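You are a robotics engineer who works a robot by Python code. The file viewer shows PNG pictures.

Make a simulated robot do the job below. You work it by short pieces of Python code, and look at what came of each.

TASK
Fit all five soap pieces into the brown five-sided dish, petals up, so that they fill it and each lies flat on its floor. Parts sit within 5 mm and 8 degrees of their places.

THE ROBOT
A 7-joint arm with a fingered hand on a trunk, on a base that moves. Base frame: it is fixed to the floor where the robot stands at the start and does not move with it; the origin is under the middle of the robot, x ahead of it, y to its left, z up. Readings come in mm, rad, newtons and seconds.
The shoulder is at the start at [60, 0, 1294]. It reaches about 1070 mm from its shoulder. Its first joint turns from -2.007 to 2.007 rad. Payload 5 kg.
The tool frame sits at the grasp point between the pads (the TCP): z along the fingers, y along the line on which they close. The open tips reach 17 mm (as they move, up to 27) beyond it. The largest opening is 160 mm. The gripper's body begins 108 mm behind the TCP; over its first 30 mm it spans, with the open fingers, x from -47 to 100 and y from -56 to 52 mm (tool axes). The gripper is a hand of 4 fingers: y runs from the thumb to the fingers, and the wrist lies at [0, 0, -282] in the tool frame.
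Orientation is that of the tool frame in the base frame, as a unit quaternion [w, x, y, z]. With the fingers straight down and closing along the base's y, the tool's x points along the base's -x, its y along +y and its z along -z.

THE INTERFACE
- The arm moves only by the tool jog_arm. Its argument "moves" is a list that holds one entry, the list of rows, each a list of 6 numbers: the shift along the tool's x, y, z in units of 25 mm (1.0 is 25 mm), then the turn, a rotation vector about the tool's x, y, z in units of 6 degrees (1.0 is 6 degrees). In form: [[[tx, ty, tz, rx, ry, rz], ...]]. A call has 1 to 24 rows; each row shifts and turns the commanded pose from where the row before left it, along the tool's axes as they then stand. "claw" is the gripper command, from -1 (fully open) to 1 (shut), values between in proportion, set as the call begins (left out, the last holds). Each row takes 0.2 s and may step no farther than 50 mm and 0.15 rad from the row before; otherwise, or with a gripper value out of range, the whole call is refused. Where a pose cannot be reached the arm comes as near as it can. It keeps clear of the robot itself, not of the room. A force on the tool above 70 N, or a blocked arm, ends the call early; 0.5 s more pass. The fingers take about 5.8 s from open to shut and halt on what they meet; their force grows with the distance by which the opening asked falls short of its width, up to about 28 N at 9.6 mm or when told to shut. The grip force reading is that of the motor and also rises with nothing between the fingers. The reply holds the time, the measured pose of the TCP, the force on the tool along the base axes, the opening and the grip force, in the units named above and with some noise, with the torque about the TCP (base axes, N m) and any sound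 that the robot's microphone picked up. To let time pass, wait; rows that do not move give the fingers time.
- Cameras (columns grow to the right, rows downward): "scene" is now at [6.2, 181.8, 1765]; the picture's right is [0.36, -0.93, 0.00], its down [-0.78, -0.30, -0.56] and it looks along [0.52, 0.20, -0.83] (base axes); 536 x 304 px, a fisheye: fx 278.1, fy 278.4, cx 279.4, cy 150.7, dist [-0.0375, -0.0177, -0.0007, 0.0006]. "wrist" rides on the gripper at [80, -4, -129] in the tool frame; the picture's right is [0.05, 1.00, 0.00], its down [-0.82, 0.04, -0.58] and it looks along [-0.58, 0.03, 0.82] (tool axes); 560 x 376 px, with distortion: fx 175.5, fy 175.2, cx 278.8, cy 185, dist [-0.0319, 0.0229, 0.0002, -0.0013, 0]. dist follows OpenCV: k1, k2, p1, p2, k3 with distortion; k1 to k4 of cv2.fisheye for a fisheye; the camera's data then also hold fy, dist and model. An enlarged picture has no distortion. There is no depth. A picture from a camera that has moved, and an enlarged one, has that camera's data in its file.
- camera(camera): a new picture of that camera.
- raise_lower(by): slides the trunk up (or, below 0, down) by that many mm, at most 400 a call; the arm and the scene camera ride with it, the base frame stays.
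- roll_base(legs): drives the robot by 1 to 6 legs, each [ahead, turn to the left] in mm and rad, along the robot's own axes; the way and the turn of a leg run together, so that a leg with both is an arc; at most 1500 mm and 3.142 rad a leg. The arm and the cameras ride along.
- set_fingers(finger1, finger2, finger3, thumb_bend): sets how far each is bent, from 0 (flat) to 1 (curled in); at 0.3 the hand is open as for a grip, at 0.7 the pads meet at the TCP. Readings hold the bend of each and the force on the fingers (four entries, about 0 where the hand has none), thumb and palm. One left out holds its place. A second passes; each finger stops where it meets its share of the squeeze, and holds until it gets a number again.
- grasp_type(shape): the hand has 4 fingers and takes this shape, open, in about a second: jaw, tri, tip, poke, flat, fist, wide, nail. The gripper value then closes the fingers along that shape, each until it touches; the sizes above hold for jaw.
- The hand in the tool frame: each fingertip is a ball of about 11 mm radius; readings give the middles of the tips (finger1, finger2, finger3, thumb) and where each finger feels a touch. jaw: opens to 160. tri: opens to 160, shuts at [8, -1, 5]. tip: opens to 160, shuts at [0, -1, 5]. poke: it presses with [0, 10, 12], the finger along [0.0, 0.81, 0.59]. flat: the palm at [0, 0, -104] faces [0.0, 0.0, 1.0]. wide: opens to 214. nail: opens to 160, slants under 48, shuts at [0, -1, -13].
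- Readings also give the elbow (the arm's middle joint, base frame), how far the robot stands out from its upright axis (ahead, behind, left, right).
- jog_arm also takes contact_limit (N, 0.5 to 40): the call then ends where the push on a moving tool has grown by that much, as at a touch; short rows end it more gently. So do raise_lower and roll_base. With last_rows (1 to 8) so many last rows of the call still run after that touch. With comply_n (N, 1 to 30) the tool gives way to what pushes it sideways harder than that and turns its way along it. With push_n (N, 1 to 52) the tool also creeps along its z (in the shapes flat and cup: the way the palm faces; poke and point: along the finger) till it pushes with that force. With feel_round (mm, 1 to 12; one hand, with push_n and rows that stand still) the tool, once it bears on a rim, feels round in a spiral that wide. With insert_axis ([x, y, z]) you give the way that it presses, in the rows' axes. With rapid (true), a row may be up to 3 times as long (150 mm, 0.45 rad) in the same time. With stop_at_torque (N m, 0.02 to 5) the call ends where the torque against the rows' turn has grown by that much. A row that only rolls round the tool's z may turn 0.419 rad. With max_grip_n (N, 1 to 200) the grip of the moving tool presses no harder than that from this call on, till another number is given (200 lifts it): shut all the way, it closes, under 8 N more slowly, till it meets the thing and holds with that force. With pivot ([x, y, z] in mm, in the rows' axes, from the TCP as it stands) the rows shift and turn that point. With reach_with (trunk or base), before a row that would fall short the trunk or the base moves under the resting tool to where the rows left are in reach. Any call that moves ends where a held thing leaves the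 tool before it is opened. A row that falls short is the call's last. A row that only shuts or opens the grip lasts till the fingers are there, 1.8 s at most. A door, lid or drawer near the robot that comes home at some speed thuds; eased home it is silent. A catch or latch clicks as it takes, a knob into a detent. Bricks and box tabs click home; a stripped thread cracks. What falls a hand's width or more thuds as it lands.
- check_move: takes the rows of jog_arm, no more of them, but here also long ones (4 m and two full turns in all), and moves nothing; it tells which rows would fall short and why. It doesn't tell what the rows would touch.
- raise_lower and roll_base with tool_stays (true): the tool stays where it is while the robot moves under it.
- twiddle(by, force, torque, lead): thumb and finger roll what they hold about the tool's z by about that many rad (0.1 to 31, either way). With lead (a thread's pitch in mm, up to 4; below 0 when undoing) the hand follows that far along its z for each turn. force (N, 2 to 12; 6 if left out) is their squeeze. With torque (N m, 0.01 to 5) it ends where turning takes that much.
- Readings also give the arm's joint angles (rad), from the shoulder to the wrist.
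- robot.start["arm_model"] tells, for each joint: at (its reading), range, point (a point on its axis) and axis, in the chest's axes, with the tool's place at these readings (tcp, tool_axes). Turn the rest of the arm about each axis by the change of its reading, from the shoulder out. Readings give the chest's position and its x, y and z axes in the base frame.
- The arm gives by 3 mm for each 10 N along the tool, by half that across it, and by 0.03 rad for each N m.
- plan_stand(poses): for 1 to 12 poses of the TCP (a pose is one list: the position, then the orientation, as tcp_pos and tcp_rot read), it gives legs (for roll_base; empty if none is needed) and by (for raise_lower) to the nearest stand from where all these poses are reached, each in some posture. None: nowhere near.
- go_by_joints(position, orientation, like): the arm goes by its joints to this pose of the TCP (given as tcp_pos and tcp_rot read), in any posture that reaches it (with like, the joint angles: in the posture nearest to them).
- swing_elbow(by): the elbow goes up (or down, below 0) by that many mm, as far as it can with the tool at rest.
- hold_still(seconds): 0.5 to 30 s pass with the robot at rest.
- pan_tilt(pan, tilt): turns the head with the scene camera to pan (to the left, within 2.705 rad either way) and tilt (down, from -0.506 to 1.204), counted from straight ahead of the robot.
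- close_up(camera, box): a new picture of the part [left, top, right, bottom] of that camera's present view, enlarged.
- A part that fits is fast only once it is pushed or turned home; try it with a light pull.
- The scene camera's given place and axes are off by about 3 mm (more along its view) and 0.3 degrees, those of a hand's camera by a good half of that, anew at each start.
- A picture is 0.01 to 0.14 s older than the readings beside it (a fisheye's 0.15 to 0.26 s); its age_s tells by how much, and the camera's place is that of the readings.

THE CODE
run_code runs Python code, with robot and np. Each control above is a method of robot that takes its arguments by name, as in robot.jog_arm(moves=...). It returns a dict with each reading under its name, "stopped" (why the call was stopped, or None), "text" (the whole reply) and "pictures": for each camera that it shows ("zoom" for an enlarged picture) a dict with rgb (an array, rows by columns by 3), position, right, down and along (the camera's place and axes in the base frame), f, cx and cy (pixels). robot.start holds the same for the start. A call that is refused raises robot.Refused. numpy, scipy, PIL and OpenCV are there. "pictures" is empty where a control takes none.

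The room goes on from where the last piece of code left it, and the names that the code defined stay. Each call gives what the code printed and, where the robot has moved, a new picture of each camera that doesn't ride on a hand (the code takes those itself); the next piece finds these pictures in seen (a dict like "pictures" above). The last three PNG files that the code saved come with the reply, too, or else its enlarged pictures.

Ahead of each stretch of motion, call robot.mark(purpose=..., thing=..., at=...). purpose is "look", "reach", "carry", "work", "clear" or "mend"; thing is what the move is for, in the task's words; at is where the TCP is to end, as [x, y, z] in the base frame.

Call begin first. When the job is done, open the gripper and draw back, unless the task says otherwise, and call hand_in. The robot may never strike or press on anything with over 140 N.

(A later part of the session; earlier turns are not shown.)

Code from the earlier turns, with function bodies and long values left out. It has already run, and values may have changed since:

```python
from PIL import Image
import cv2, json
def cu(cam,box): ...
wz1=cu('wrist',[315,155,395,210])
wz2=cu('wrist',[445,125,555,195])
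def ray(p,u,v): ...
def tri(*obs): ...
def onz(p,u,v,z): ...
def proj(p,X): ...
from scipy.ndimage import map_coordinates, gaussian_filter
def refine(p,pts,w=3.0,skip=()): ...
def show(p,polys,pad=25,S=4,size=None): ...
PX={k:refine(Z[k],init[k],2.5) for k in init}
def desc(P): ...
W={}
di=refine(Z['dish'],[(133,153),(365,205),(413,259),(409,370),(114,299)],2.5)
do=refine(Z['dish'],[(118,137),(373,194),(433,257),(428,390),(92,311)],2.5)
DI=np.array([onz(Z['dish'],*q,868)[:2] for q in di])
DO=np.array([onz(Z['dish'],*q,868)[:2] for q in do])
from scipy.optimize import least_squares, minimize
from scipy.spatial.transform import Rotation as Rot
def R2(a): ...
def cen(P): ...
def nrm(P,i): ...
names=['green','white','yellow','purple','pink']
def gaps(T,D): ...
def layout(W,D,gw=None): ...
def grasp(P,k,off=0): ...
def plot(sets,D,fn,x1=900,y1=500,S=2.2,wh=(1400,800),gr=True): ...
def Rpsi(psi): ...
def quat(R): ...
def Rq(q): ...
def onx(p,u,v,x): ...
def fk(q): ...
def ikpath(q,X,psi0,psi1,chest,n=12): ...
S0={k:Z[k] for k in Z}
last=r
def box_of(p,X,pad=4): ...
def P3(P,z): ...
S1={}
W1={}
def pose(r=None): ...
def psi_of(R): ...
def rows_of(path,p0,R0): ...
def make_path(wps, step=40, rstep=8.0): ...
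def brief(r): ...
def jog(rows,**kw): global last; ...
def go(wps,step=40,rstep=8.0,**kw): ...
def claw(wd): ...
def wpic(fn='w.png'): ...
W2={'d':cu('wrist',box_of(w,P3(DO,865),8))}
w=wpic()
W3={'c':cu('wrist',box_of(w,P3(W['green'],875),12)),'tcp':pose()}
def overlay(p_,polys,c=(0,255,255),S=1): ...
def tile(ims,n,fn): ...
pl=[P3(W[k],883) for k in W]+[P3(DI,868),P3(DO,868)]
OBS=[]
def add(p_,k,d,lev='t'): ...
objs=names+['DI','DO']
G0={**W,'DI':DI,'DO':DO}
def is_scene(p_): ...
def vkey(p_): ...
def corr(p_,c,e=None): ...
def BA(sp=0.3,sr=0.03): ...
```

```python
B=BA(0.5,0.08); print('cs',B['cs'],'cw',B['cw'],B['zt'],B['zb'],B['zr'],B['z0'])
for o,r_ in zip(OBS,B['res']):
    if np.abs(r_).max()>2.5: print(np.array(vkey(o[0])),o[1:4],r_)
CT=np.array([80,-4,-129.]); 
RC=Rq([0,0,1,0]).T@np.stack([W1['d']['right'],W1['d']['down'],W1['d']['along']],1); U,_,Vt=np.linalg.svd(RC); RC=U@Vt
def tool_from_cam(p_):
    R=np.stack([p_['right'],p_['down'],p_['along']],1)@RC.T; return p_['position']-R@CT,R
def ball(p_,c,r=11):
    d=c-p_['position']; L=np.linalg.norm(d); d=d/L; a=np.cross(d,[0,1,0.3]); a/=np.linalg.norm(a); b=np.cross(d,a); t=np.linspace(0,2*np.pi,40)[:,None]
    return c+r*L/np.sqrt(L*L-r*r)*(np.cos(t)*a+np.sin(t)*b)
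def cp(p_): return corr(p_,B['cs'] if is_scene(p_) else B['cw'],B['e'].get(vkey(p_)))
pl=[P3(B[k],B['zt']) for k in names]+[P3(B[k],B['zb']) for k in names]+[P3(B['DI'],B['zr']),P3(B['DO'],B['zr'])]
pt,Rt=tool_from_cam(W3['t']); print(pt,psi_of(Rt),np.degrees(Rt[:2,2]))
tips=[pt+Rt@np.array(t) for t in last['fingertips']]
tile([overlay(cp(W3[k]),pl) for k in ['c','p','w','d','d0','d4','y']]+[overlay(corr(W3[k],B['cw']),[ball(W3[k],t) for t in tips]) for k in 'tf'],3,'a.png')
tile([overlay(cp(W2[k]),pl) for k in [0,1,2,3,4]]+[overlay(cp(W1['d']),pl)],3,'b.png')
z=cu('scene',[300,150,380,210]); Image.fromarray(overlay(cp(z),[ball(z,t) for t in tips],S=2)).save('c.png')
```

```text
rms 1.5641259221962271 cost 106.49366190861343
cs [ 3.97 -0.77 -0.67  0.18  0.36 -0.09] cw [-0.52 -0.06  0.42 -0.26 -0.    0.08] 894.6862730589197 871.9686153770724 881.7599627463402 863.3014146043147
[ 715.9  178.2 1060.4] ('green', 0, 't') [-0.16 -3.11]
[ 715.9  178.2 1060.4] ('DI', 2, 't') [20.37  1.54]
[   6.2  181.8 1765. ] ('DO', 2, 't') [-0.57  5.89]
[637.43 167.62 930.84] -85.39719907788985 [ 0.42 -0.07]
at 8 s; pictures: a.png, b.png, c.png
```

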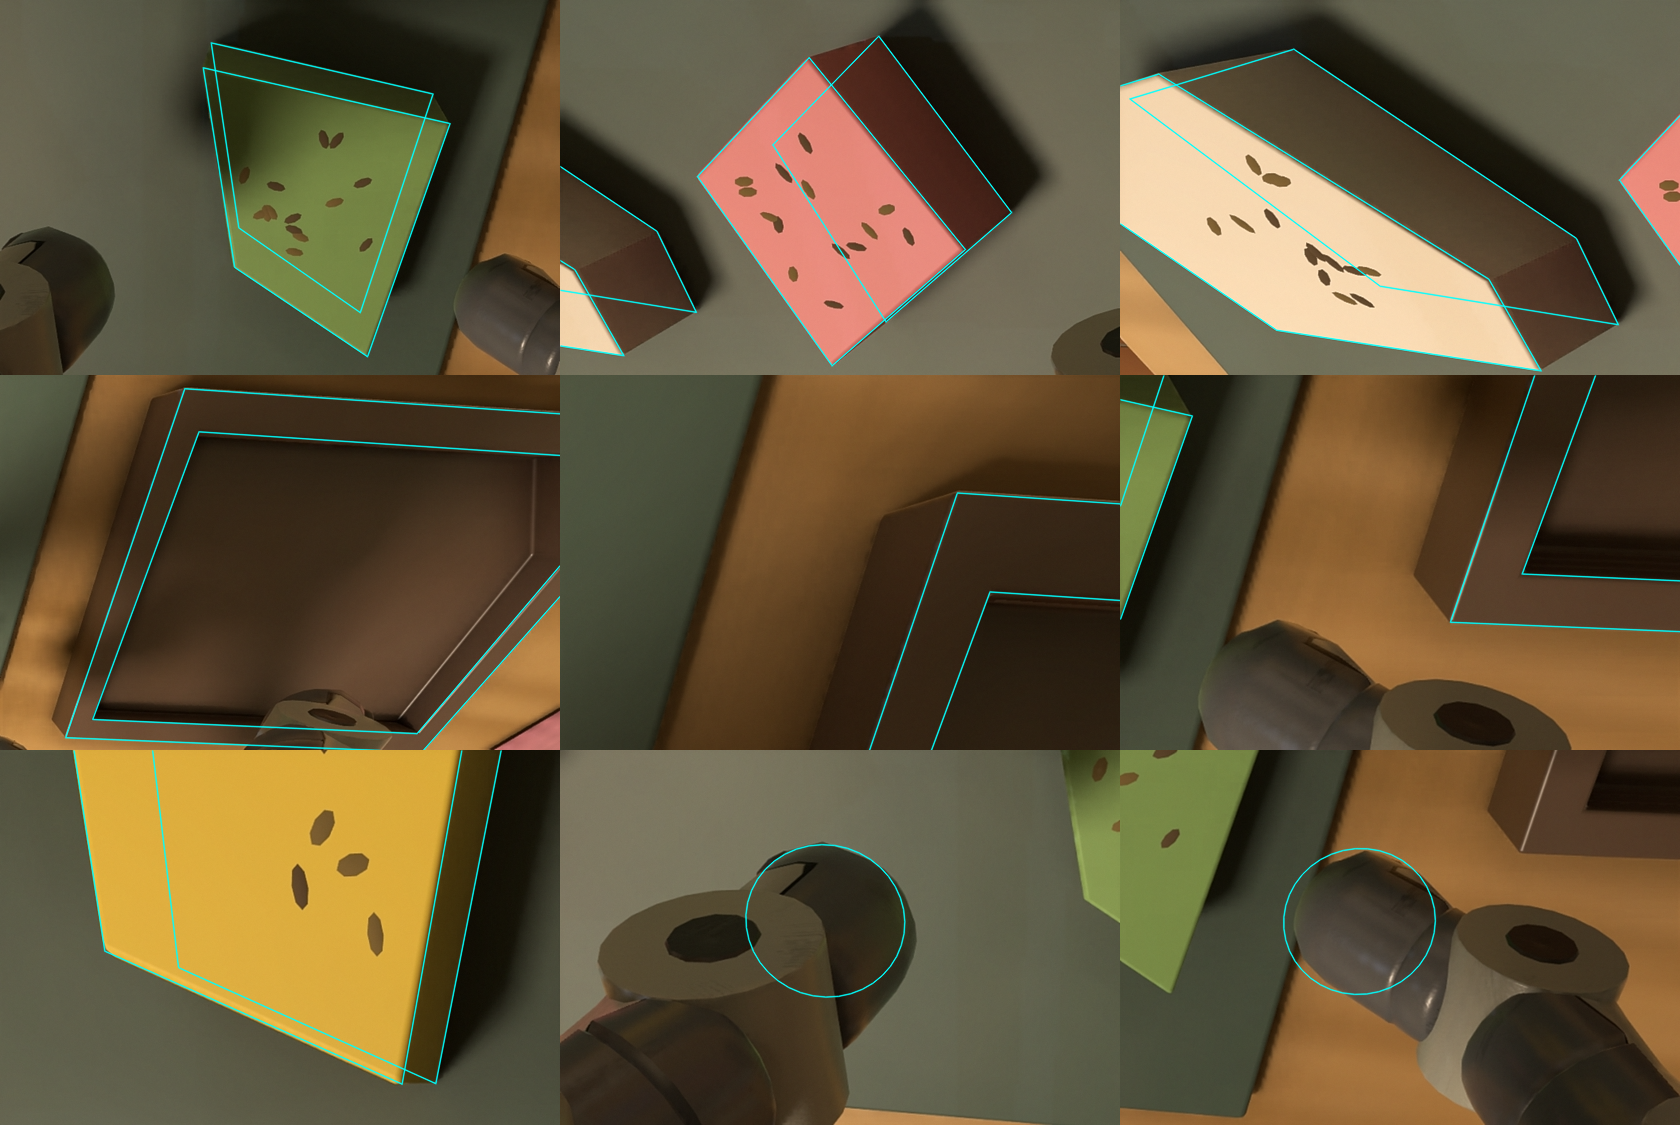

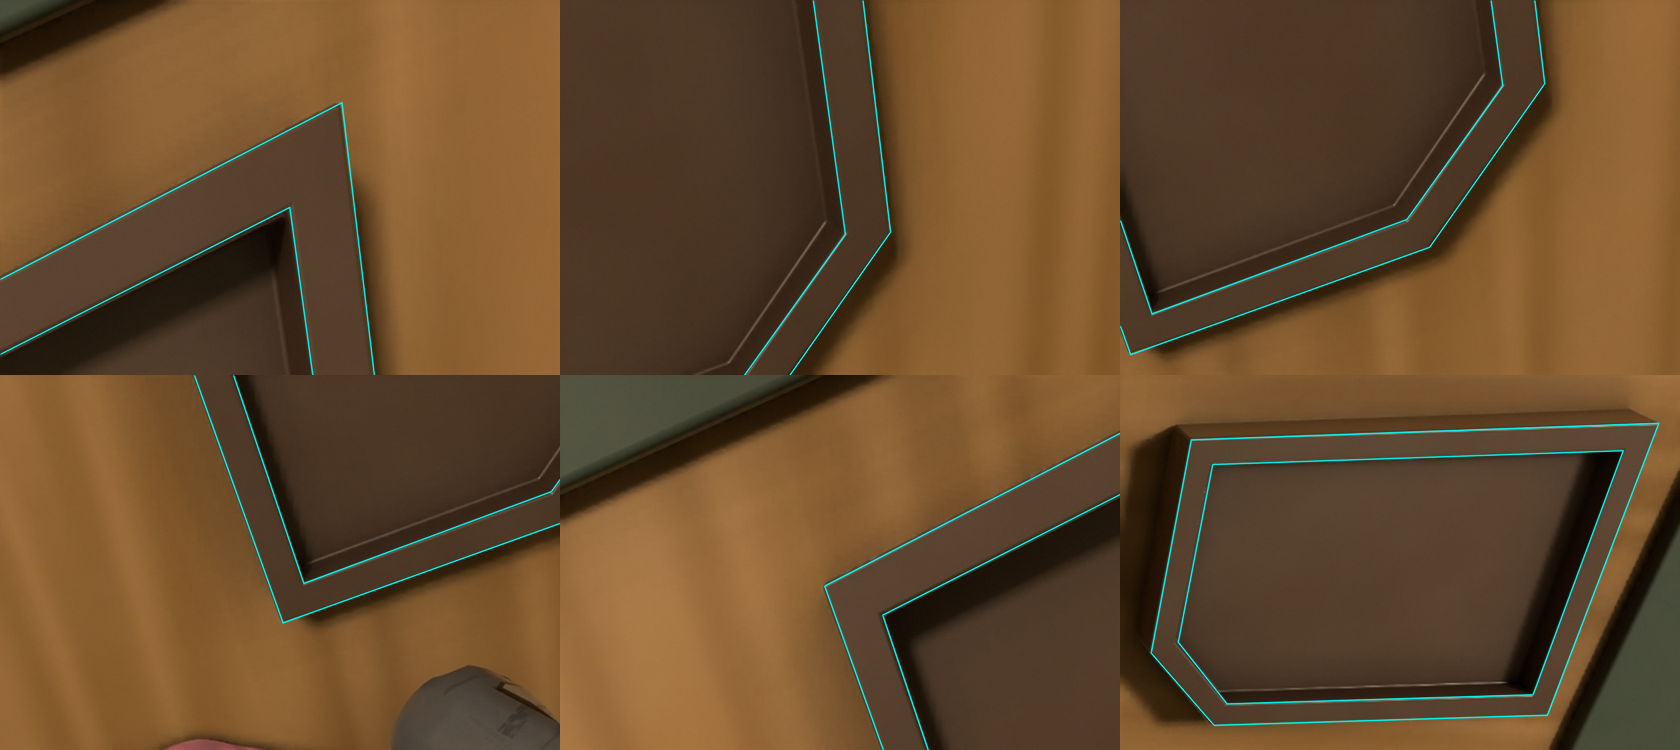

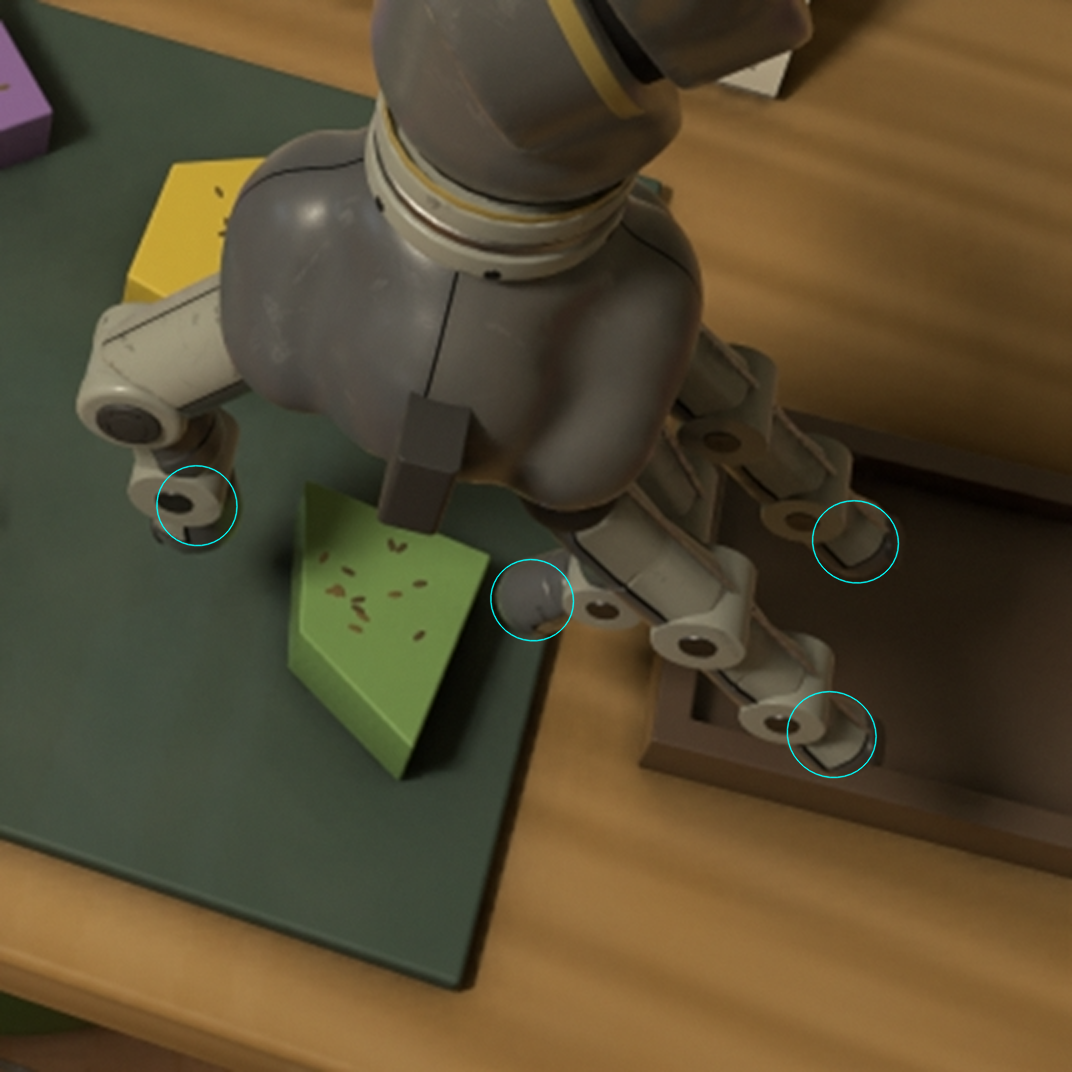

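```python
OBS=[o for o,r_ in zip(OBS,B['res']) if np.abs(r_).max()<2.5]
B=BA(0.4,0.06); print('cs',B['cs'],'cw',B['cw'],B['zt'],B['zb'],B['zr'],B['z0'])
for v,e in B['e'].items(): print(np.array(v),e)
for p_ in (W1['d'],W2['d'],W3['d']):
    a,R=tool_from_cam(p_); print(a,psi_of(R),np.degrees(R[:2,2]))
def zat(p_,xy,uv): return least_squares(lambda z:proj(p_,[*xy,z[0]])[0]-uv,[870]).x[0]
print('floor',[zat(cp(p_),B['DI'][i],uv) for p_,i,uv in [(W2[1],1,(265,222)),(W2[2],2,(274,205)),(W3['d'],2,(533,180)),(W3['d'],1,(535,84)),(W3['d'],3,(399,343))]])
print(desc(B['DI'])); print(desc(B['DO']))
WW={k:B[k] for k in names}; D=B['DI']
T,x=layout(WW,D); print(x[-2:])
for k,v in gaps(T,D).items(): print(k,v)
for k in names:
    g,h=grasp(WW[k],k),grasp(T[k],k); print(k,g['mid'],round(g['psi'],1),round(g['w'],1),'->',h['mid'],round(h['psi'],1))
```

```text
rms 0.6651822931005315 cost 53.36373134469297
cs [ 4.13 -1.07  0.2   0.17  0.39 -0.09] cw [ 0.08  0.08  0.42 -0.26 -0.06  0.07] 894.8199397514862 872.1755510253693 882.0717266607159 863.4696476580734
[   6.2  181.8 1765. ] [ 0.08 -0.03  0.08 -0.   -0.03 -0.01]
[ 169.2  181.7 1765. ] [-0.04 -0.02 -0.07 -0.01  0.02  0.  ]
[ 349.9 -293.1 1390.8] [ 0.12  0.02 -0.17 -0.05  0.   -0.03]
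[ 513.3 -293.3 1390.1] [-0.29 -0.17  0.1   0.01  0.06 -0.  ]
[ 649.2   67.4 1194.9] [ 0.48 -0.04 -0.08 -0.   -0.06 -0.02]
[ 715.9  178.2 1060.4] [-0.32  0.24  0.13  0.    0.12  0.04]
[ 593.3 -289.3 1261.1] 89.99866371681428 [-0. -0.]
[ 624.52   -9.28 1066.19] -20.173480622355036 [-0.38 -0.09]
[637.43 167.62 930.84] -85.39719907788985 [ 0.42 -0.07]
floor [np.float64(869.5686269650395), np.float64(868.9546353673538), np.float64(871.0758664288945), np.float64(871.0602063583387), np.float64(872.0539618979511)]
len [125.21  38.38  70.88 150.63  98.8 ] ang [ 89.76 133.36 136.21  90.43  90.23] dir [ -85.33 -131.97 -175.76   94.68    4.91] area -14566
len [137.64  46.61  83.83 169.61 117.91] ang [ 89.95 133.15 136.97  89.9   90.02] dir [ -85.26 -132.11 -175.14   94.76    4.78] area -19441
[1.5  1.49]
('white', 'wall', 0) [1.23 1.24]
('white', 'wall', 1) [1.57 1.75]
('yellow', 'wall', 1) [1.43 1.71]
('yellow', 'wall', 2) [1.66 1.34]
('yellow', 'wall', 3) [1.52 1.54]
('green', 'wall', 0) [1.36 1.41]
('green', 'wall', 4) [1.38 1.77]
('purple', 'wall', 4) [1.43 1.76]
('purple', 'wall', 3) [1.26 1.39]
('pink', 'wall', 3) [1.48 1.37]
('white', 'yellow') [1.45 1.55]
('white', 'pink') [1.43 1.43]
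('white', 'green') [1.72 1.61]
('green', 'purple') [1.34 1.29]
('purple', 'pink') [1.41 1.7 ]
('pink', 'yellow') [1.35 1.79]
green [640.83 159.12] -85.9 46.2 -> [721.24  45.31] 13.8
white [614.71 414.02] -50.6 50.6 -> [724.06 -16.8 ] -2.1
yellow [746.19 234.04] -97.8 47.5 -> [687.76 -53.95] -79.3
purple [771.17 332.92] 50.9 53.8 -> [671.71  42.78] -78.4
pink [630.41 310.9 ] 41.7 43.5 -> [676.56  -8.26] -72.0
at 8 s; pictures: none, as the robot has not moved
```

```python
ZT,ZB,ZR,ZF=B['zt'],B['zb'],B['zr'],870.3; H=ZT-ZB
def rpose(r): return np.array(r['tcp_pos']),Rq(r['tcp_rot'])
def pose(r=None):
    if r is not None: return rpose(r)
    a,R=tool_from_cam(robot.camera(camera='wrist')['pictures']['wrist']); U,_,Vt=np.linalg.svd(R); return a,U@Vt
def brief(r):
    p_,R=pose(); print('t',r['time'],'stop',r['stopped'],'| cam-tcp',p_,'psi %.2f'%psi_of(R),'tilt',np.degrees(R[:2,2]),'| read',r['tcp_pos'],'F',r['contact_force'],'w',r['gripper_width'],'gf',r['grip_force'],'ff',r['finger forces'],'\n   tips',r['fingertips'][1],r['fingertips'][3],'q',r['joint angles'])
    ex=[k for k in r if k not in robot.start and k!='taken']
    if ex: print('  ',{k:r[k] for k in ex})
def wpic(fn='w.png'):
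    w=robot.camera(camera='wrist')['pictures']['wrist']
    if fn: Image.fromarray(w['rgb']).resize((1120,752),Image.LANCZOS).save(fn)
    return w
g=grasp(WW['green'],'green')
robot.mark(purpose='reach',thing='green soap piece',at=[*map(float,g['mid']),896])
go([(*g['mid'],914,g['psi']),(*g['mid'],896,g['psi'])],step=10,claw=claw(64))
z=cu('wrist',[215,125,345,212]); zs=cu('scene',[305,160,365,210])
pt,Rt=pose(); tips=[pt+Rt@np.array(t) for t in last['fingertips']]
tile([overlay(cp(z),[P3(WW['green'],ZT),P3(WW['green'],ZB)]+[ball(z,t) for t in tips]),zs['rgb']],2,'a.png')
```

```text
t 9.5 stop None | cam-tcp [641.53 160.22 893.21] psi -85.84 tilt [-0.03  0.14] | read [640.5, 160.1, 893.6] F [0.1, 0.1, 0.4] w 63.9 gf 0.1 ff [0.0, 0.0, 0.0, 0.0, 0.0, 0.0] 
   tips [0.0, 42.9, 6.0] [-0.1, -45.7, 3.6] q [-0.269, 0.78, 0.106, 2.079, -0.34, 0.34, 2.002]
   {"joints allow a turn about the tool's z of": [2.443, -5.585]}
at 10 s; pictures: scene, a.png
```

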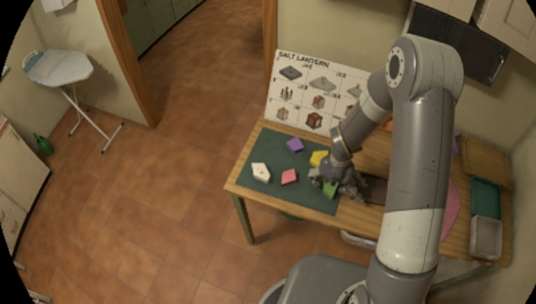

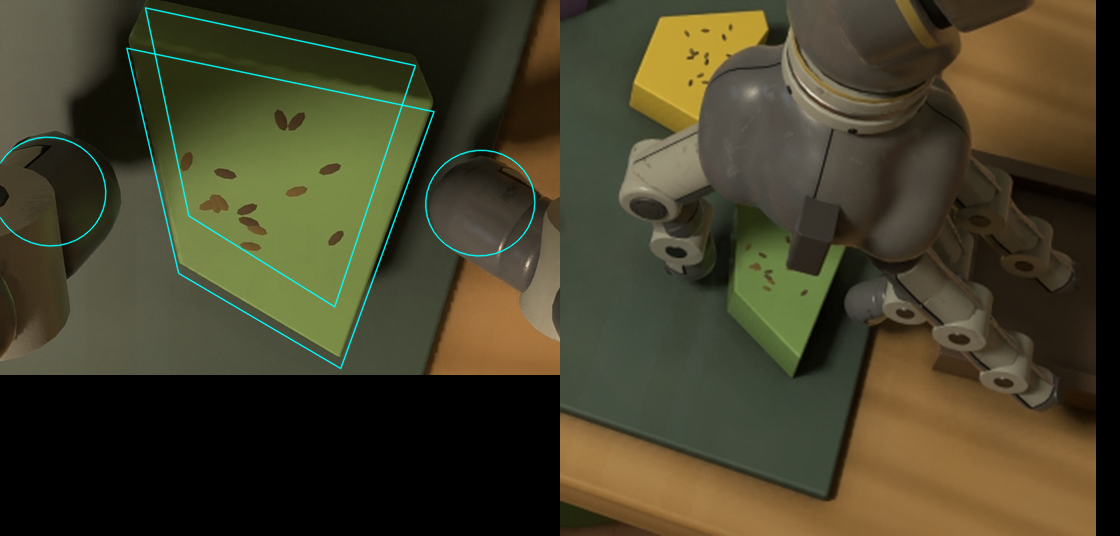

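```python
def prism_edges(P,R,t,cam,h=None,bev=0.25):
    # P body outline (cw), origin at the top centre; returns visible segments
    h=h or H; n=len(P); c=R.T@(cam-t); E=[]
    front=[(c[:2]-P[i])@nrm(P,i)>0 for i in range(n)]
    steep=[(c[:2]-P[i])@nrm(P,i)/c[2] for i in range(n)]
    for i in range(n):
        j=(i+1)%n
        if not (0<steep[i]<0.06): E.append(([*P[i],0],[*P[j],0]))
        if steep[i]>0.06: E.append(([*P[i],-h],[*P[j],-h]))
        if front[i] or front[i-1]: E.append(([*P[i],-1],[*P[i],-h+1]))
    return np.array(E,float)
def samples(E,ds=2.0):
    X=[];Dr=[]
    for a,b in E:
        L=np.linalg.norm(b-a); n=max(2,int((L-3)/ds))
        for s in np.linspace(1.8/L,1-1.8/L,n): X.append(a+s*(b-a)); Dr.append((b-a)/L)
    return np.array(X),np.array(Dr)
def hidden(X,cam,P,R,t,h,m=0.6):
    # rays X->cam through a convex prism
    a=(X-t)@R; d=(cam-X)@R; lo=np.zeros(len(X)); hi=np.ones(len(X))
    pls=[(np.r_[nrm(P,i),0],nrm(P,i)@P[i]+m) for i in range(len(P))]+[(np.array([0,0,1.]),m),(np.array([0,0,-1.]),h+m)]
    for n_,c in pls:
        den=d@n_; num=c-a@n_; den=np.where(np.abs(den)<1e-9,1e-9,den); s=num/den
        hi=np.where(den>0,np.minimum(hi,s),hi); lo=np.where(den<0,np.maximum(lo,s),lo)
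    return lo<hi
def hand_caps(pt,Rt,tips):
    C=[]
    for i,tp in enumerate(tips):
        tp=np.array(tp,float); sg=-1 if i==3 else 1
        ch=[tp,tp+[0,sg*14,-17],np.array([0,sg*80,-50.]),np.array([0,sg*50,-100.])] if i in(1,3) else [tp,np.array([tp[0],45,-110.])]
        for a,b in zip(ch,ch[1:]):
            for s in np.linspace(0,1,8): C.append((pt+Rt@(a+s*(b-a)),14.5 if (a is tp and s<.5) else 17))
    for zz in (-140,-190,-240,-290): C.append((pt+Rt@np.array([0,0,zz]),-62))
    return C
def occl(X,cam,caps,scene):
    d=X-cam; L=np.linalg.norm(d,axis=1); d=d/L[:,None]; o=np.zeros(len(X),bool)
    for c,r in caps:
        if r<0 and not scene: continue
        s=d@(c-cam); o|=(np.linalg.norm(np.cross(d,c-cam),axis=1)<abs(r))&(s>0)
    return o
def find(p_,uv,nn,wd):
    if '_g' not in p_: p_['_g']=gaussian_filter(np.sqrt(p_['rgb'].astype(float)+4),(0.9,0.9,0))
    off=np.arange(-wd,wd+.01,.25); q=uv[:,None]+off[None,:,None]*nn[:,None]; tt=np.c_[nn[:,1],-nn[:,0]][:,None]
    v=sum(np.stack([map_coordinates(p_['_g'][...,c],[(q+a*tt)[...,1],(q+a*tt)[...,0]],order=3,mode='nearest',prefilter=False) for c in range(3)],-1) for a in(-2,0,2))/3
    gv=np.gradient(v,axis=1)*4; gm=gv.mean(-1,keepdims=True); gg=np.linalg.norm((gv-gm)*2.5+gm,axis=-1)
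    j=np.argmax(gg,1); return off[j],(gg.max(1)>0.06)&(j>0)&(j<len(off)-1)
SH={k:WW[k]-cen(WW[k]) for k in names}
ST={k:(np.eye(3),np.r_[cen(WW[k]),ZT]) for k in names}
DC=cen(B['DI']); SH['dish']=B['DI']-DC; SHO=B['DO']-DC; ST['dish']=(np.eye(3),np.r_[DC,ZR])
ES=B['e'][vkey(S1['d'])]
def dish_edges(R,t,cam):
    P=SH['dish']; c=R.T@(cam-t); E=list(prism_edges(SHO,R,t,cam,18.5)); E=[e for e in E if e[0][2]==0 and e[1][2]==0]
    for i in range(5): E.append(np.array([[*P[i],0],[*P[(i+1)%5],0]]))
    return np.array(E)
def fit(pics,free,use=None,sig_cam=(1.5,0.25),widths=(3.5,2,1,0.7),st=None,fn='a.png',e0=None,ncol=3):
    st=dict(st or ST); use=use or list(st); pt,Rt=pose(); caps=hand_caps(pt,Rt,last['fingertips']); fk_=list(free)
    sig=np.concatenate([[sig_cam[0]]*3+[sig_cam[1]]*3]+[[.7,.7,.7,.02,.02,.02]]+[free[k] for k in fk_]); x=np.zeros(len(sig))
    if e0 is not None: x[:6]=e0
    def state(x):
        s=dict(st)
        for i,k in enumerate(fk_):
            d=x[12+6*i:18+6*i]; s[k]=(Rot.from_rotvec(np.radians(d[3:])).as_matrix()@st[k][0],st[k][1]+d[:3])
        return s,[corr(p_,B['cs'],ES+x[6:12]) if is_scene(p_) else corr(p_,B['cw'],x[:6]) for p_ in pics]
    for wd in widths:
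        s,C=state(x); M=[]
        for ip,(p_,c) in enumerate(zip(pics,C)):
            hh,ww=p_['rgb'].shape[:2]
            for k in use:
                R,t=s[k]; cam=c['position']
                Xb,Db=samples(dish_edges(R,t,cam) if k=='dish' else prism_edges(SH[k],R,t,cam)); X=Xb@R.T+t
                ok=((X-cam)@c['along']>20); uv=proj(c,X); ok&=(uv[:,0]>6)&(uv[:,0]<ww-6)&(uv[:,1]>6)&(uv[:,1]<hh-6)
                if ok.sum()<3: continue
                ok&=~occl(X,cam,caps,is_scene(p_))
                for o in names:
                    if o!=k: ok&=~hidden(X,cam,SH[o],*s[o],H)
                if k!='dish':
                    Rd,td=s['dish']; inside=lambda Y:np.all([((Y-td)@Rd)[:,:2]@nrm(SH['dish'],i)<SH['dish'][i]@nrm(SH['dish'],i)+m_ for i in range(5)],0)
                    m_=5; low=(X[:,2]<td[2])&inside(X); m_=-.5; ok&=~(low&~inside(X+(cam-X)*((td[2]-X[:,2])/(cam[2]-X[:,2]))[:,None]))
                if ok.sum()<3: continue
                Xb,Db,X,uv=Xb[ok],Db[ok],X[ok],uv[ok]; tg=proj(c,X+Db@R.T)-uv; tg/=np.linalg.norm(tg,axis=1)[:,None]; nn=np.c_[-tg[:,1],tg[:,0]]
                ppm=c['f']/np.median((X-cam)@c['along']); off,good=find(p_,uv,nn,max(2.0,round(wd*ppm*4)/4))
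                if good.sum(): M.append((ip,k,Xb[good],(uv+off[:,None]*nn)[good],nn[good],max(0.6,0.25*ppm)))
        def f(x):
            s,C=state(x); r=np.concatenate([((proj(C[ip],Xb@s[k][0].T+s[k][1])-uv)*nn).sum(1)/sg for ip,k,Xb,uv,nn,sg in M])
            c_=max(1,wd); return np.r_[np.sign(r)*c_*np.sqrt(np.log1p((r/c_)**2))*0.35,x/sig]
        so=least_squares(f,x); x=so.x
    s,C=state(x); sd=np.sqrt(np.diag(np.linalg.inv(so.jac.T@so.jac)))
    print('cam',x[:6],'sd',sd[:6],'scene',x[6:9],'res %.2f'%(np.sqrt(np.mean(so.fun[:-len(x)]**2))/.35))
    for i,k in enumerate(fk_): print(k,'d',x[12+6*i:18+6*i],'sd',sd[12+6*i:18+6*i],'top',s[k][1],'yaw %.2f'%np.degrees(np.arctan2(s[k][0][1,0],s[k][0][0,0])),'tilt',np.degrees(s[k][0][:2,2]))
    if fn:
        ims=[]
        for ip,c in enumerate(C):
            segs=[e@s[k][0].T+s[k][1] for k in use for e in (dish_edges(*s[k],c['position']) if k=='dish' else prism_edges(SH[k],*s[k],c['position']))]
            im=overlay(c,segs); im=(0.55*im+0.45*c['rgb']).astype(np.uint8)
            for m in M:
                if m[0]==ip:
                    for u,v in m[3]: im[int(round(np.clip(v,0,im.shape[0]-1))),int(round(np.clip(u,0,im.shape[1]-1)))]=(255,0,0)
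            ims.append(im)
        tile(ims,min(ncol,len(ims)),fn)
    Re=Rot.from_rotvec(np.radians(x[3:6])).as_matrix(); cam0=pt+Rt@CT
    tool=(cam0+x[:3]+Re@(pt-cam0),Re@Rt); print('true tool',tool[0],'psi %.2f'%psi_of(tool[1]),'tilt',np.degrees(tool[1][:2,2]),'minus cam-tcp',tool[0]-pt)
    return s,tool
def outline(k,s=None,lev=0):
    R,t=(s or ST)[k]; return P3(SH[k],lev)@R.T+t
def shot(cam,k,pad=10,s=None):
    p_=robot.camera(camera=cam)['pictures'][cam]; X=np.vstack([outline(k,s),outline(k,s,-H if k!='dish' else 0)]) if isinstance(k,str) else k
    return cu(cam,box_of(p_,X,pad))
pics=[shot('wrist','green'),shot('wrist','pink'),shot('wrist','dish',14),shot('wrist','white')]
s,tool=fit(pics,{},ncol=2)
s,tool=fit(pics[:1],{},use=['green'],fn=None)
```

```text
cam [-1.15  0.    1.65 -0.11  0.18 -0.05] sd [0.29 0.13 0.15 0.03 0.11 0.02] scene [0. 0. 0.] res 0.73
true tool [639.98 160.05 895.13] psi -85.88 tilt [-0.21  0.04] minus cam-tcp [-1.55 -0.17  1.92]
cam [-1.23 -0.05  1.45  0.01  0.16  0.11] sd [0.5  0.6  0.47 0.23 0.2  0.17] scene [0. 0. 0.] res 0.46
true tool [639.96 160.03 894.88] psi -85.73 tilt [-0.19  0.15] minus cam-tcp [-1.57 -0.19  1.67]
at 10 s; pictures: a.png
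```

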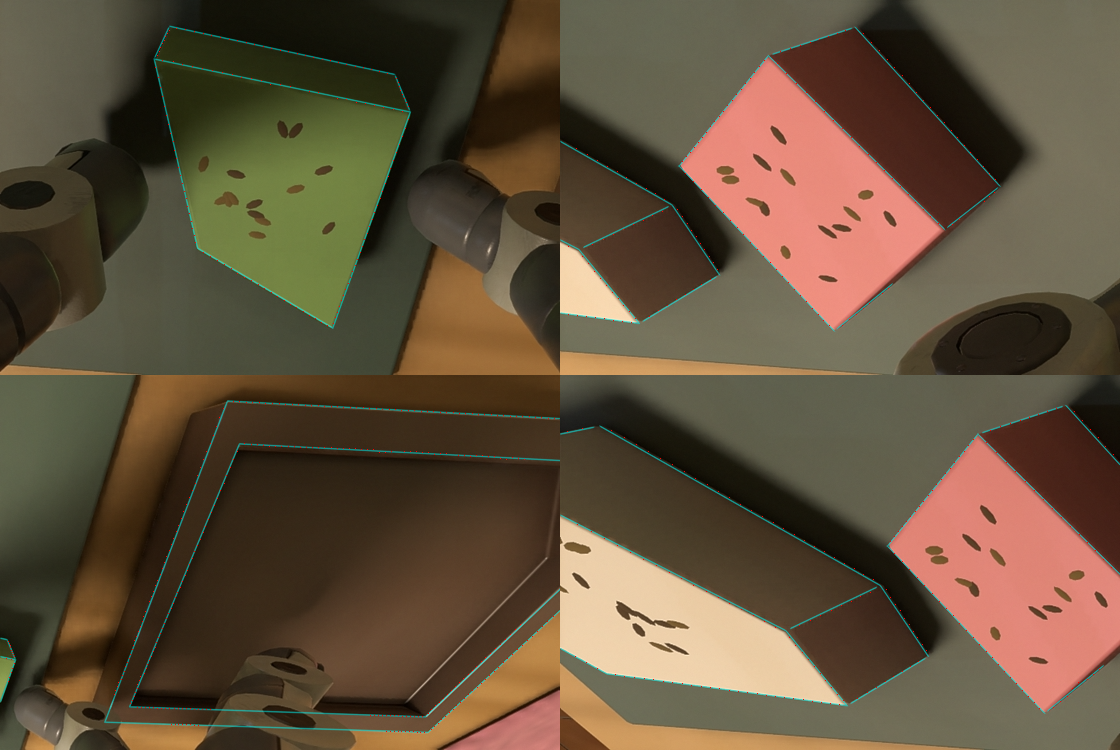

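```python
CUR=(np.array([640.0,160.05,895.1]),Rpsi(-85.85))
def make_path(wps,step=40,rstep=8.0):
    p0,R0=CUR; A=np.array([[*p0,psi_of(R0)]]+[list(w_) for w_ in wps],float)
    d=np.diff(A,axis=0); c=np.r_[0,np.cumsum(np.maximum(np.linalg.norm(d[:,:3],axis=1)/np.array(step),np.abs(d[:,3])/rstep))]
    n=max(1,int(np.ceil(c[-1]))); s=np.linspace(0,c[-1],n+1)[1:]
    Q=np.stack([np.interp(s,c,A[:,i]) for i in range(4)],1)
    return [(q[:3],Rpsi(q[3])) for q in Q]
def go(wps,step=40,rstep=8.0,**kw):
    global CUR
    path=make_path(wps,step,rstep); r=jog(rows_of(path,*CUR),**kw); CUR=path[-1] if not r['stopped'] else pose(); return r
robot.mark(purpose='reach',thing='green soap piece',at=[640,160,895])
jog([[0]*6],claw=1,max_grip_n=8)
FREE=[3,3,1,2,2,5]
pics=[shot('wrist','green'),shot('wrist','pink'),shot('wrist','dish',14),shot('scene','green')]
s,tool=fit(pics,{'green':FREE},ncol=2)
```

```text
t 11.2 stop None | cam-tcp [641.21 160.32 893.45] psi -85.83 tilt [0.01 0.15] | read [640.2, 160.2, 893.9] F [0.1, 0.6, -0.1] w 41.8 gf 8.4 ff [0.1, 7.3, 0.0, 0.1, 7.3, 0.0] 
   tips [-0.8, 30.7, 5.1] [0.2, -34.2, 4.6] q [-0.269, 0.78, 0.106, 2.08, -0.34, 0.339, 2.004]
   {'mean force': [0.1, -0.04, 0.13], 'touch': [None, [1.0, 22.8, 6.0], None, [2.1, -23.7, 4.2]], "joints allow a turn about the tool's z of": [2.443, -5.585]}
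cam [-1.34 -0.39  1.86 -0.06  0.09 -0.1 ] sd [0.34 0.16 0.16 0.03 0.12 0.02] scene [ 0.07 -0.04  0.14] res 0.68
green d [-0.05  1.07  0.25 -0.69 -0.15 -0.21] sd [0.13 0.18 0.27 0.66 0.45 0.23] top [642.54 160.09 895.07] yaw -0.20 tilt [-0.14  0.69]
true tool [639.66 159.93 895.45] psi -85.93 tilt [-0.08  0.09] minus cam-tcp [-1.55 -0.39  1.99]
at 11 s; pictures: scene, a.png
```

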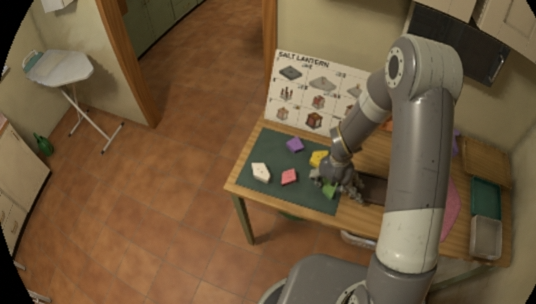

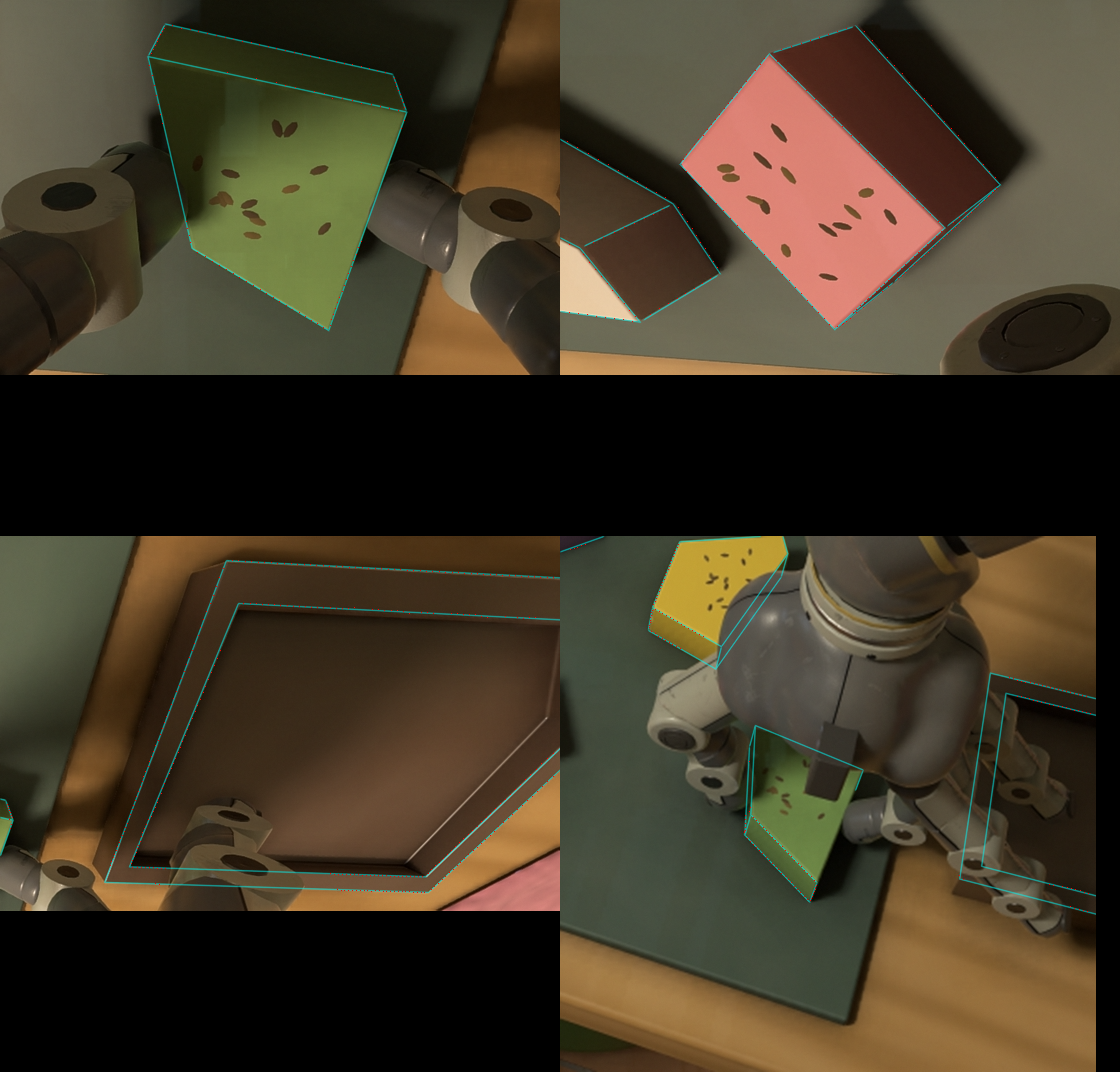

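```python
def set_held(k,s,tool):
    global HELD,CUR
    ST[k]=s[k]; HELD=(tool[1].T@s[k][0],tool[1].T@(s[k][1]-tool[0])); CUR=(tool[0],Rpsi(psi_of(tool[1])))
    print('in hand',HELD[1],'tilt',np.degrees(HELD[0][:2,2]),'yaw',np.degrees(np.arctan2(HELD[0][1,0],HELD[0][0,0])))
def follow(k): ST[k]=(CUR[1]@HELD[0],CUR[0]+CUR[1]@HELD[1])
def tool_for(xy,yaw,ztop):
    R=Rpsi(0)@HELD[0]; psi=(yaw-np.degrees(np.arctan2(R[1,0],R[0,0]))+180)%360-180
    return (*(np.r_[xy,ztop]-Rpsi(psi)@HELD[1]),psi)
GO={k:(x[3*i:3*i+2].copy(),np.degrees(x[3*i+2])) for i,k in enumerate(names)}
def e_guess():
    pt,Rt=pose(); return np.r_[(CUR[0]+CUR[1]@CT)-(pt+Rt@CT),np.degrees(Rot.from_matrix(CUR[1]@Rt.T).as_rotvec())]
set_held('green',s,tool)
tg=tool_for(GO['green'][0]+[-1,-1],GO['green'][1],ZR+H+5); print(tg)
robot.mark(purpose='carry',thing='green soap piece',at=[float(tg[0]),float(tg[1]),898])
c=CUR[0]; ps=psi_of(CUR[1])
go([(c[0],c[1],c[2]+10,ps),(c[0]+4,c[1]-5,925,ps+5),(tg[0]-3,tg[1]+3,925,tg[3]-3),tg],step=[7,15,30,10],rstep=7.5)
follow('green')
w=wpic()
pics=[shot('wrist','green'),shot('wrist','dish',14),shot('scene','dish')]
s,tool=fit(pics,{'green':[3,3,3,4,4,4]},e0=e_guess())
```

```text
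in hand [2.89 0.05 0.37] tilt [-0.17 -0.79] yaw 4.273020106952354
(np.float64(720.6932868437877), np.float64(43.24947098169509), np.float64(910.0853222969952), np.float64(14.001791407572512))
t 15.1 stop None | cam-tcp [721.01  45.55 907.45] psi 14.09 tilt [-0.1  0.3] | read [723.6, 45.1, 907.7] F [0.4, 0.0, 0.1] w 41.8 gf 8.3 ff [0.0, 7.4, 0.0, 0.1, 7.4, 0.1] 
   tips [-0.8, 30.7, 5.1] [0.2, -34.2, 4.6] q [0.326, 0.885, 0.496, 1.918, -0.942, 0.627, 0.304]
   {'touch': [None, [0.5, 23.7, 5.5], None, [0.8, -23.7, 3.7]], "joints allow a turn about the tool's z of": [4.538, -3.491]}
cam [-0.49 -0.06  2.27 -0.23  0.07 -0.09] sd [0.55 0.22 0.25 0.09 0.17 0.07] scene [ 0.52 -0.1  -0.38] res 0.58
green d [-0.29  1.98  0.15 -0.4   1.05 -0.06] sd [0.17 0.12 0.3  0.26 0.55 0.18] top [719.75  48.04 909.87] yaw 99.67 tilt [0.32 0.05]
true tool [720.26  44.93 909.99] psi 14.00 tilt [-0.17  0.07] minus cam-tcp [-0.76 -0.61  2.54]
at 15 s; pictures: scene, w.png, a.png
```

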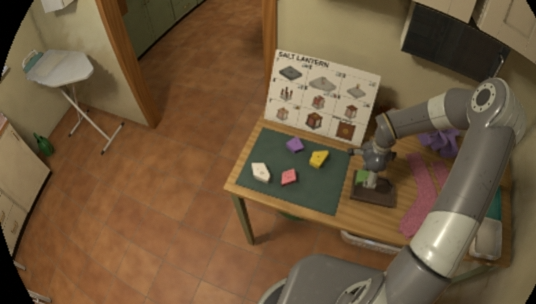

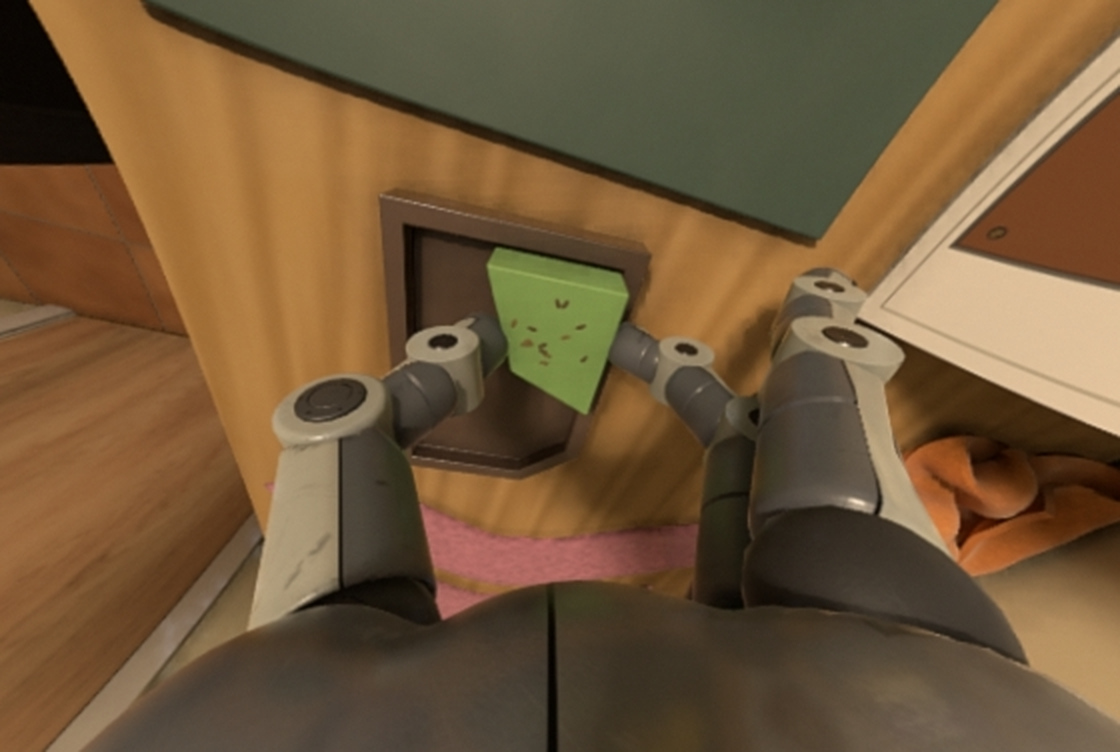

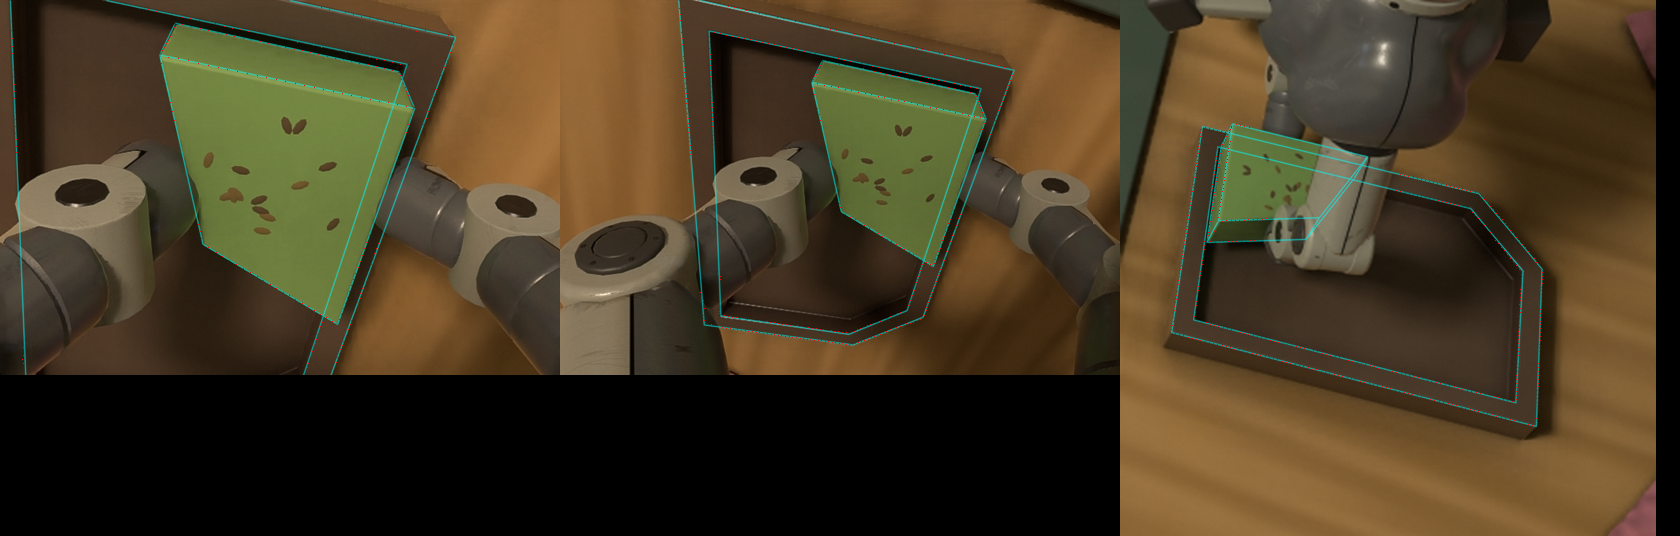

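```python
def dish_now(s=None): return outline('dish',s)[:,:2]
def pg(ks,s=None):
    for k,v in gaps({k:outline(k,s,-H)[:,:2] for k in ks},dish_now(s)).items(): print('  ',k,v)
set_held('green',s,tool); pg(['green'])
tg=tool_for(GO['green'][0]+[0.4,0.1],GO['green'][1],899); print(tg)
robot.mark(purpose='carry',thing='green soap piece',at=[float(v) for v in tg[:3]])
go([(tg[0],tg[1],907,tg[3]),tg],step=3.5,contact_limit=3)
follow('green')
pics=[shot('wrist','green'),shot('wrist','dish',14),shot('scene','dish')]
s,tool=fit(pics,{'green':[3,3,3,4,4,4]},e0=e_guess()); pg(['green'],s)
```

```text
in hand [3.14 0.26 0.13] tilt [0.08 0.17] yaw 4.3326326541829365
   ('green', 'wall', 0) [2.67 2.78]
   ('green', 'wall', 4) [0.27 0.72]
(np.float64(721.9478333477623), np.float64(44.056159359013606), np.float64(899.1302712336878), np.float64(14.061403954803069))
t 16.3 stop None | cam-tcp [723.27  43.87 897.66] psi 13.92 tilt [-0.07  0.38] | read [724.7, 42.0, 897.8] F [-0.5, -0.6, 0.0] w 41.8 gf 8.6 ff [0.0, 7.5, 0.0, 0.0, 7.4, 0.0] 
   tips [-0.8, 30.7, 5.1] [0.2, -34.2, 4.6] q [0.318, 0.908, 0.48, 1.906, -0.948, 0.613, 0.314]
   {'touch': [None, [0.4, 23.1, 6.1], None, [1.9, -23.5, 4.4]], "joints allow a turn about the tool's z of": [4.538, -3.491]}
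cam [-1.2  -0.08  1.26 -0.32  0.13 -0.13] sd [0.54 0.2  0.25 0.09 0.17 0.08] scene [ 0.14  0.06 -0.02] res 0.65
green d [-0.35 -0.89  0.44  0.26  0.42 -0.36] sd [0.17 0.13 0.31 0.31 0.59 0.19] top [721.09  46.27 899.44] yaw 99.37 tilt [ 0.57 -0.14]
true tool [721.61  43.   899.3 ] psi 13.78 tilt [-0.19  0.06] minus cam-tcp [-1.66 -0.86  1.64]
   ('green', 'wall', 0) [1.43 1.89]
   ('green', 'wall', 4) [1.9  2.64]
at 16 s; pictures: scene, a.png
```

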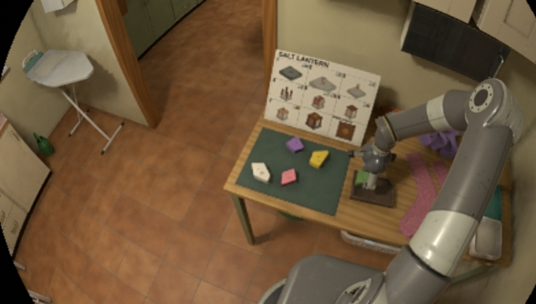

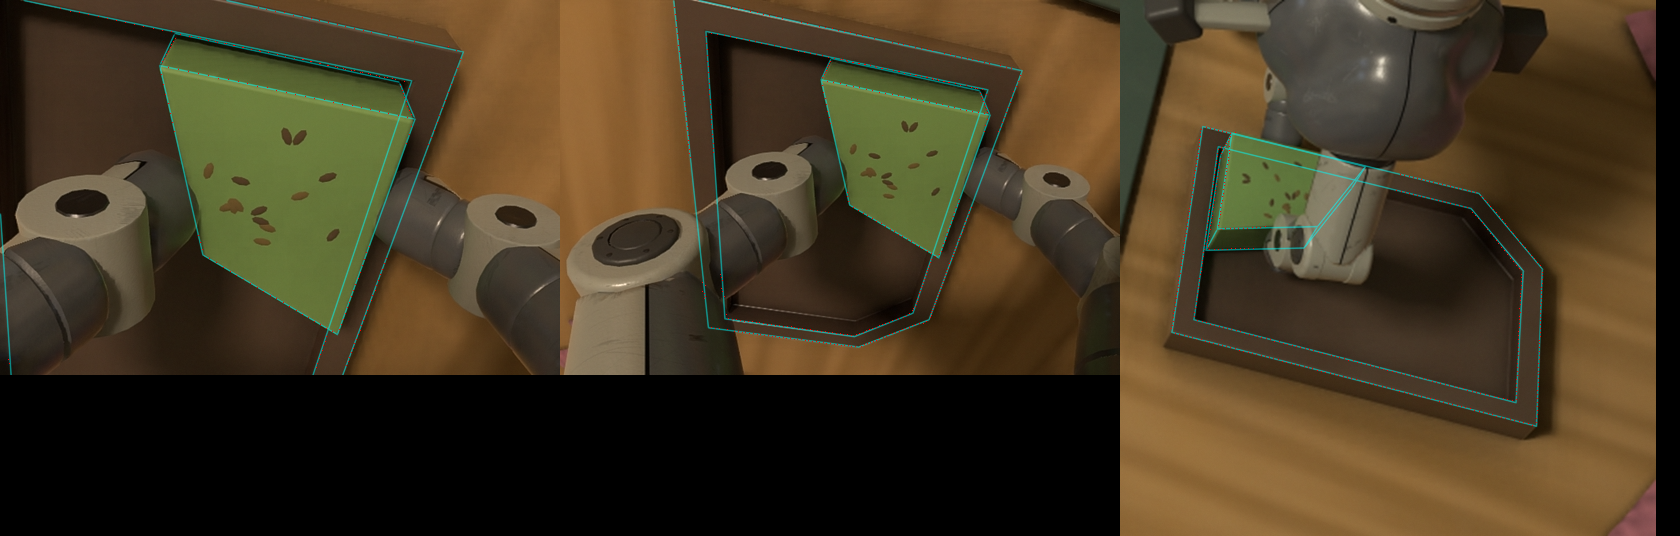

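```python
set_held('green',s,tool)
tg=tool_for(GO['green'][0]+[0.5,0.3],GO['green'][1],893.3); print(tg)
go([(tg[0],tg[1],898.5,tg[3]),tg],step=0.9,contact_limit=1.8)
CUR=(CUR[0]+[-1.6,-.8,1.6],CUR[1]) if last['stopped'] else CUR
follow('green')
pics=[shot('wrist','green'),shot('wrist','dish',14),shot('scene','dish')]
s,tool=fit(pics,{'green':[3,3,3,4,4,4]},e0=e_guess()); pg(['green'],s)
```

```text
in hand [ 3.29  0.27 -0.14] tilt [-0.17  0.34] yaw 4.413905028852068
(np.float64(722.0808826811465), np.float64(44.102451149174065), np.float64(893.1619864423586), np.float64(14.142676329472181))
t 17.4 stop stopped in row 3: the force on the tool changed by as much as was asked; the commanded pose now lies on the row's line, as far along as the tool got | cam-tcp [723.62  44.76 897.03] psi 14.55 tilt [-0.11  0.4 ] | read [725.4, 42.8, 898.1] F [-0.3, 1.0, 0.7] w 41.9 gf 7.5 ff [0.0, 9.1, 0.0, 0.0, 7.9, 0.0] 
   tips [0.0, 30.5, 6.0] [0.2, -34.2, 4.6] q [0.314, 0.909, 0.48, 1.904, -0.951, 0.611, 0.309]
   {'touch': [None, [1.2, 23.1, 8.3], None, [0.8, -23.1, 3.6]], "joints allow a turn about the tool's z of": [4.538, -3.491], 'stopped in row 3': "the force on the tool changed by as much as was asked; the commanded pose now lies on the row's line, as far along as the tool got"}
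cam [-1.07  0.08  1.3  -0.36 -0.01 -0.24] sd [0.53 0.2  0.25 0.09 0.17 0.07] scene [ 0.36 -0.18 -0.31] res 0.58
green d [ 0.16 -0.35 -0.38 -0.9  -0.93 -0.  ] sd [0.17 0.13 0.3  0.36 0.58 0.2 ] top [721.62  46.86 898.41] yaw 100.13 tilt [-0.45  0.43]
true tool [722.26  43.94 898.8 ] psi 14.31 tilt [-0.1   0.04] minus cam-tcp [-1.36 -0.82  1.78]
   ('green', 'wall', 0) [0.83 0.41]
   ('green', 'wall', 4) [2.05 2.04]
at 17 s; pictures: scene, a.png
```

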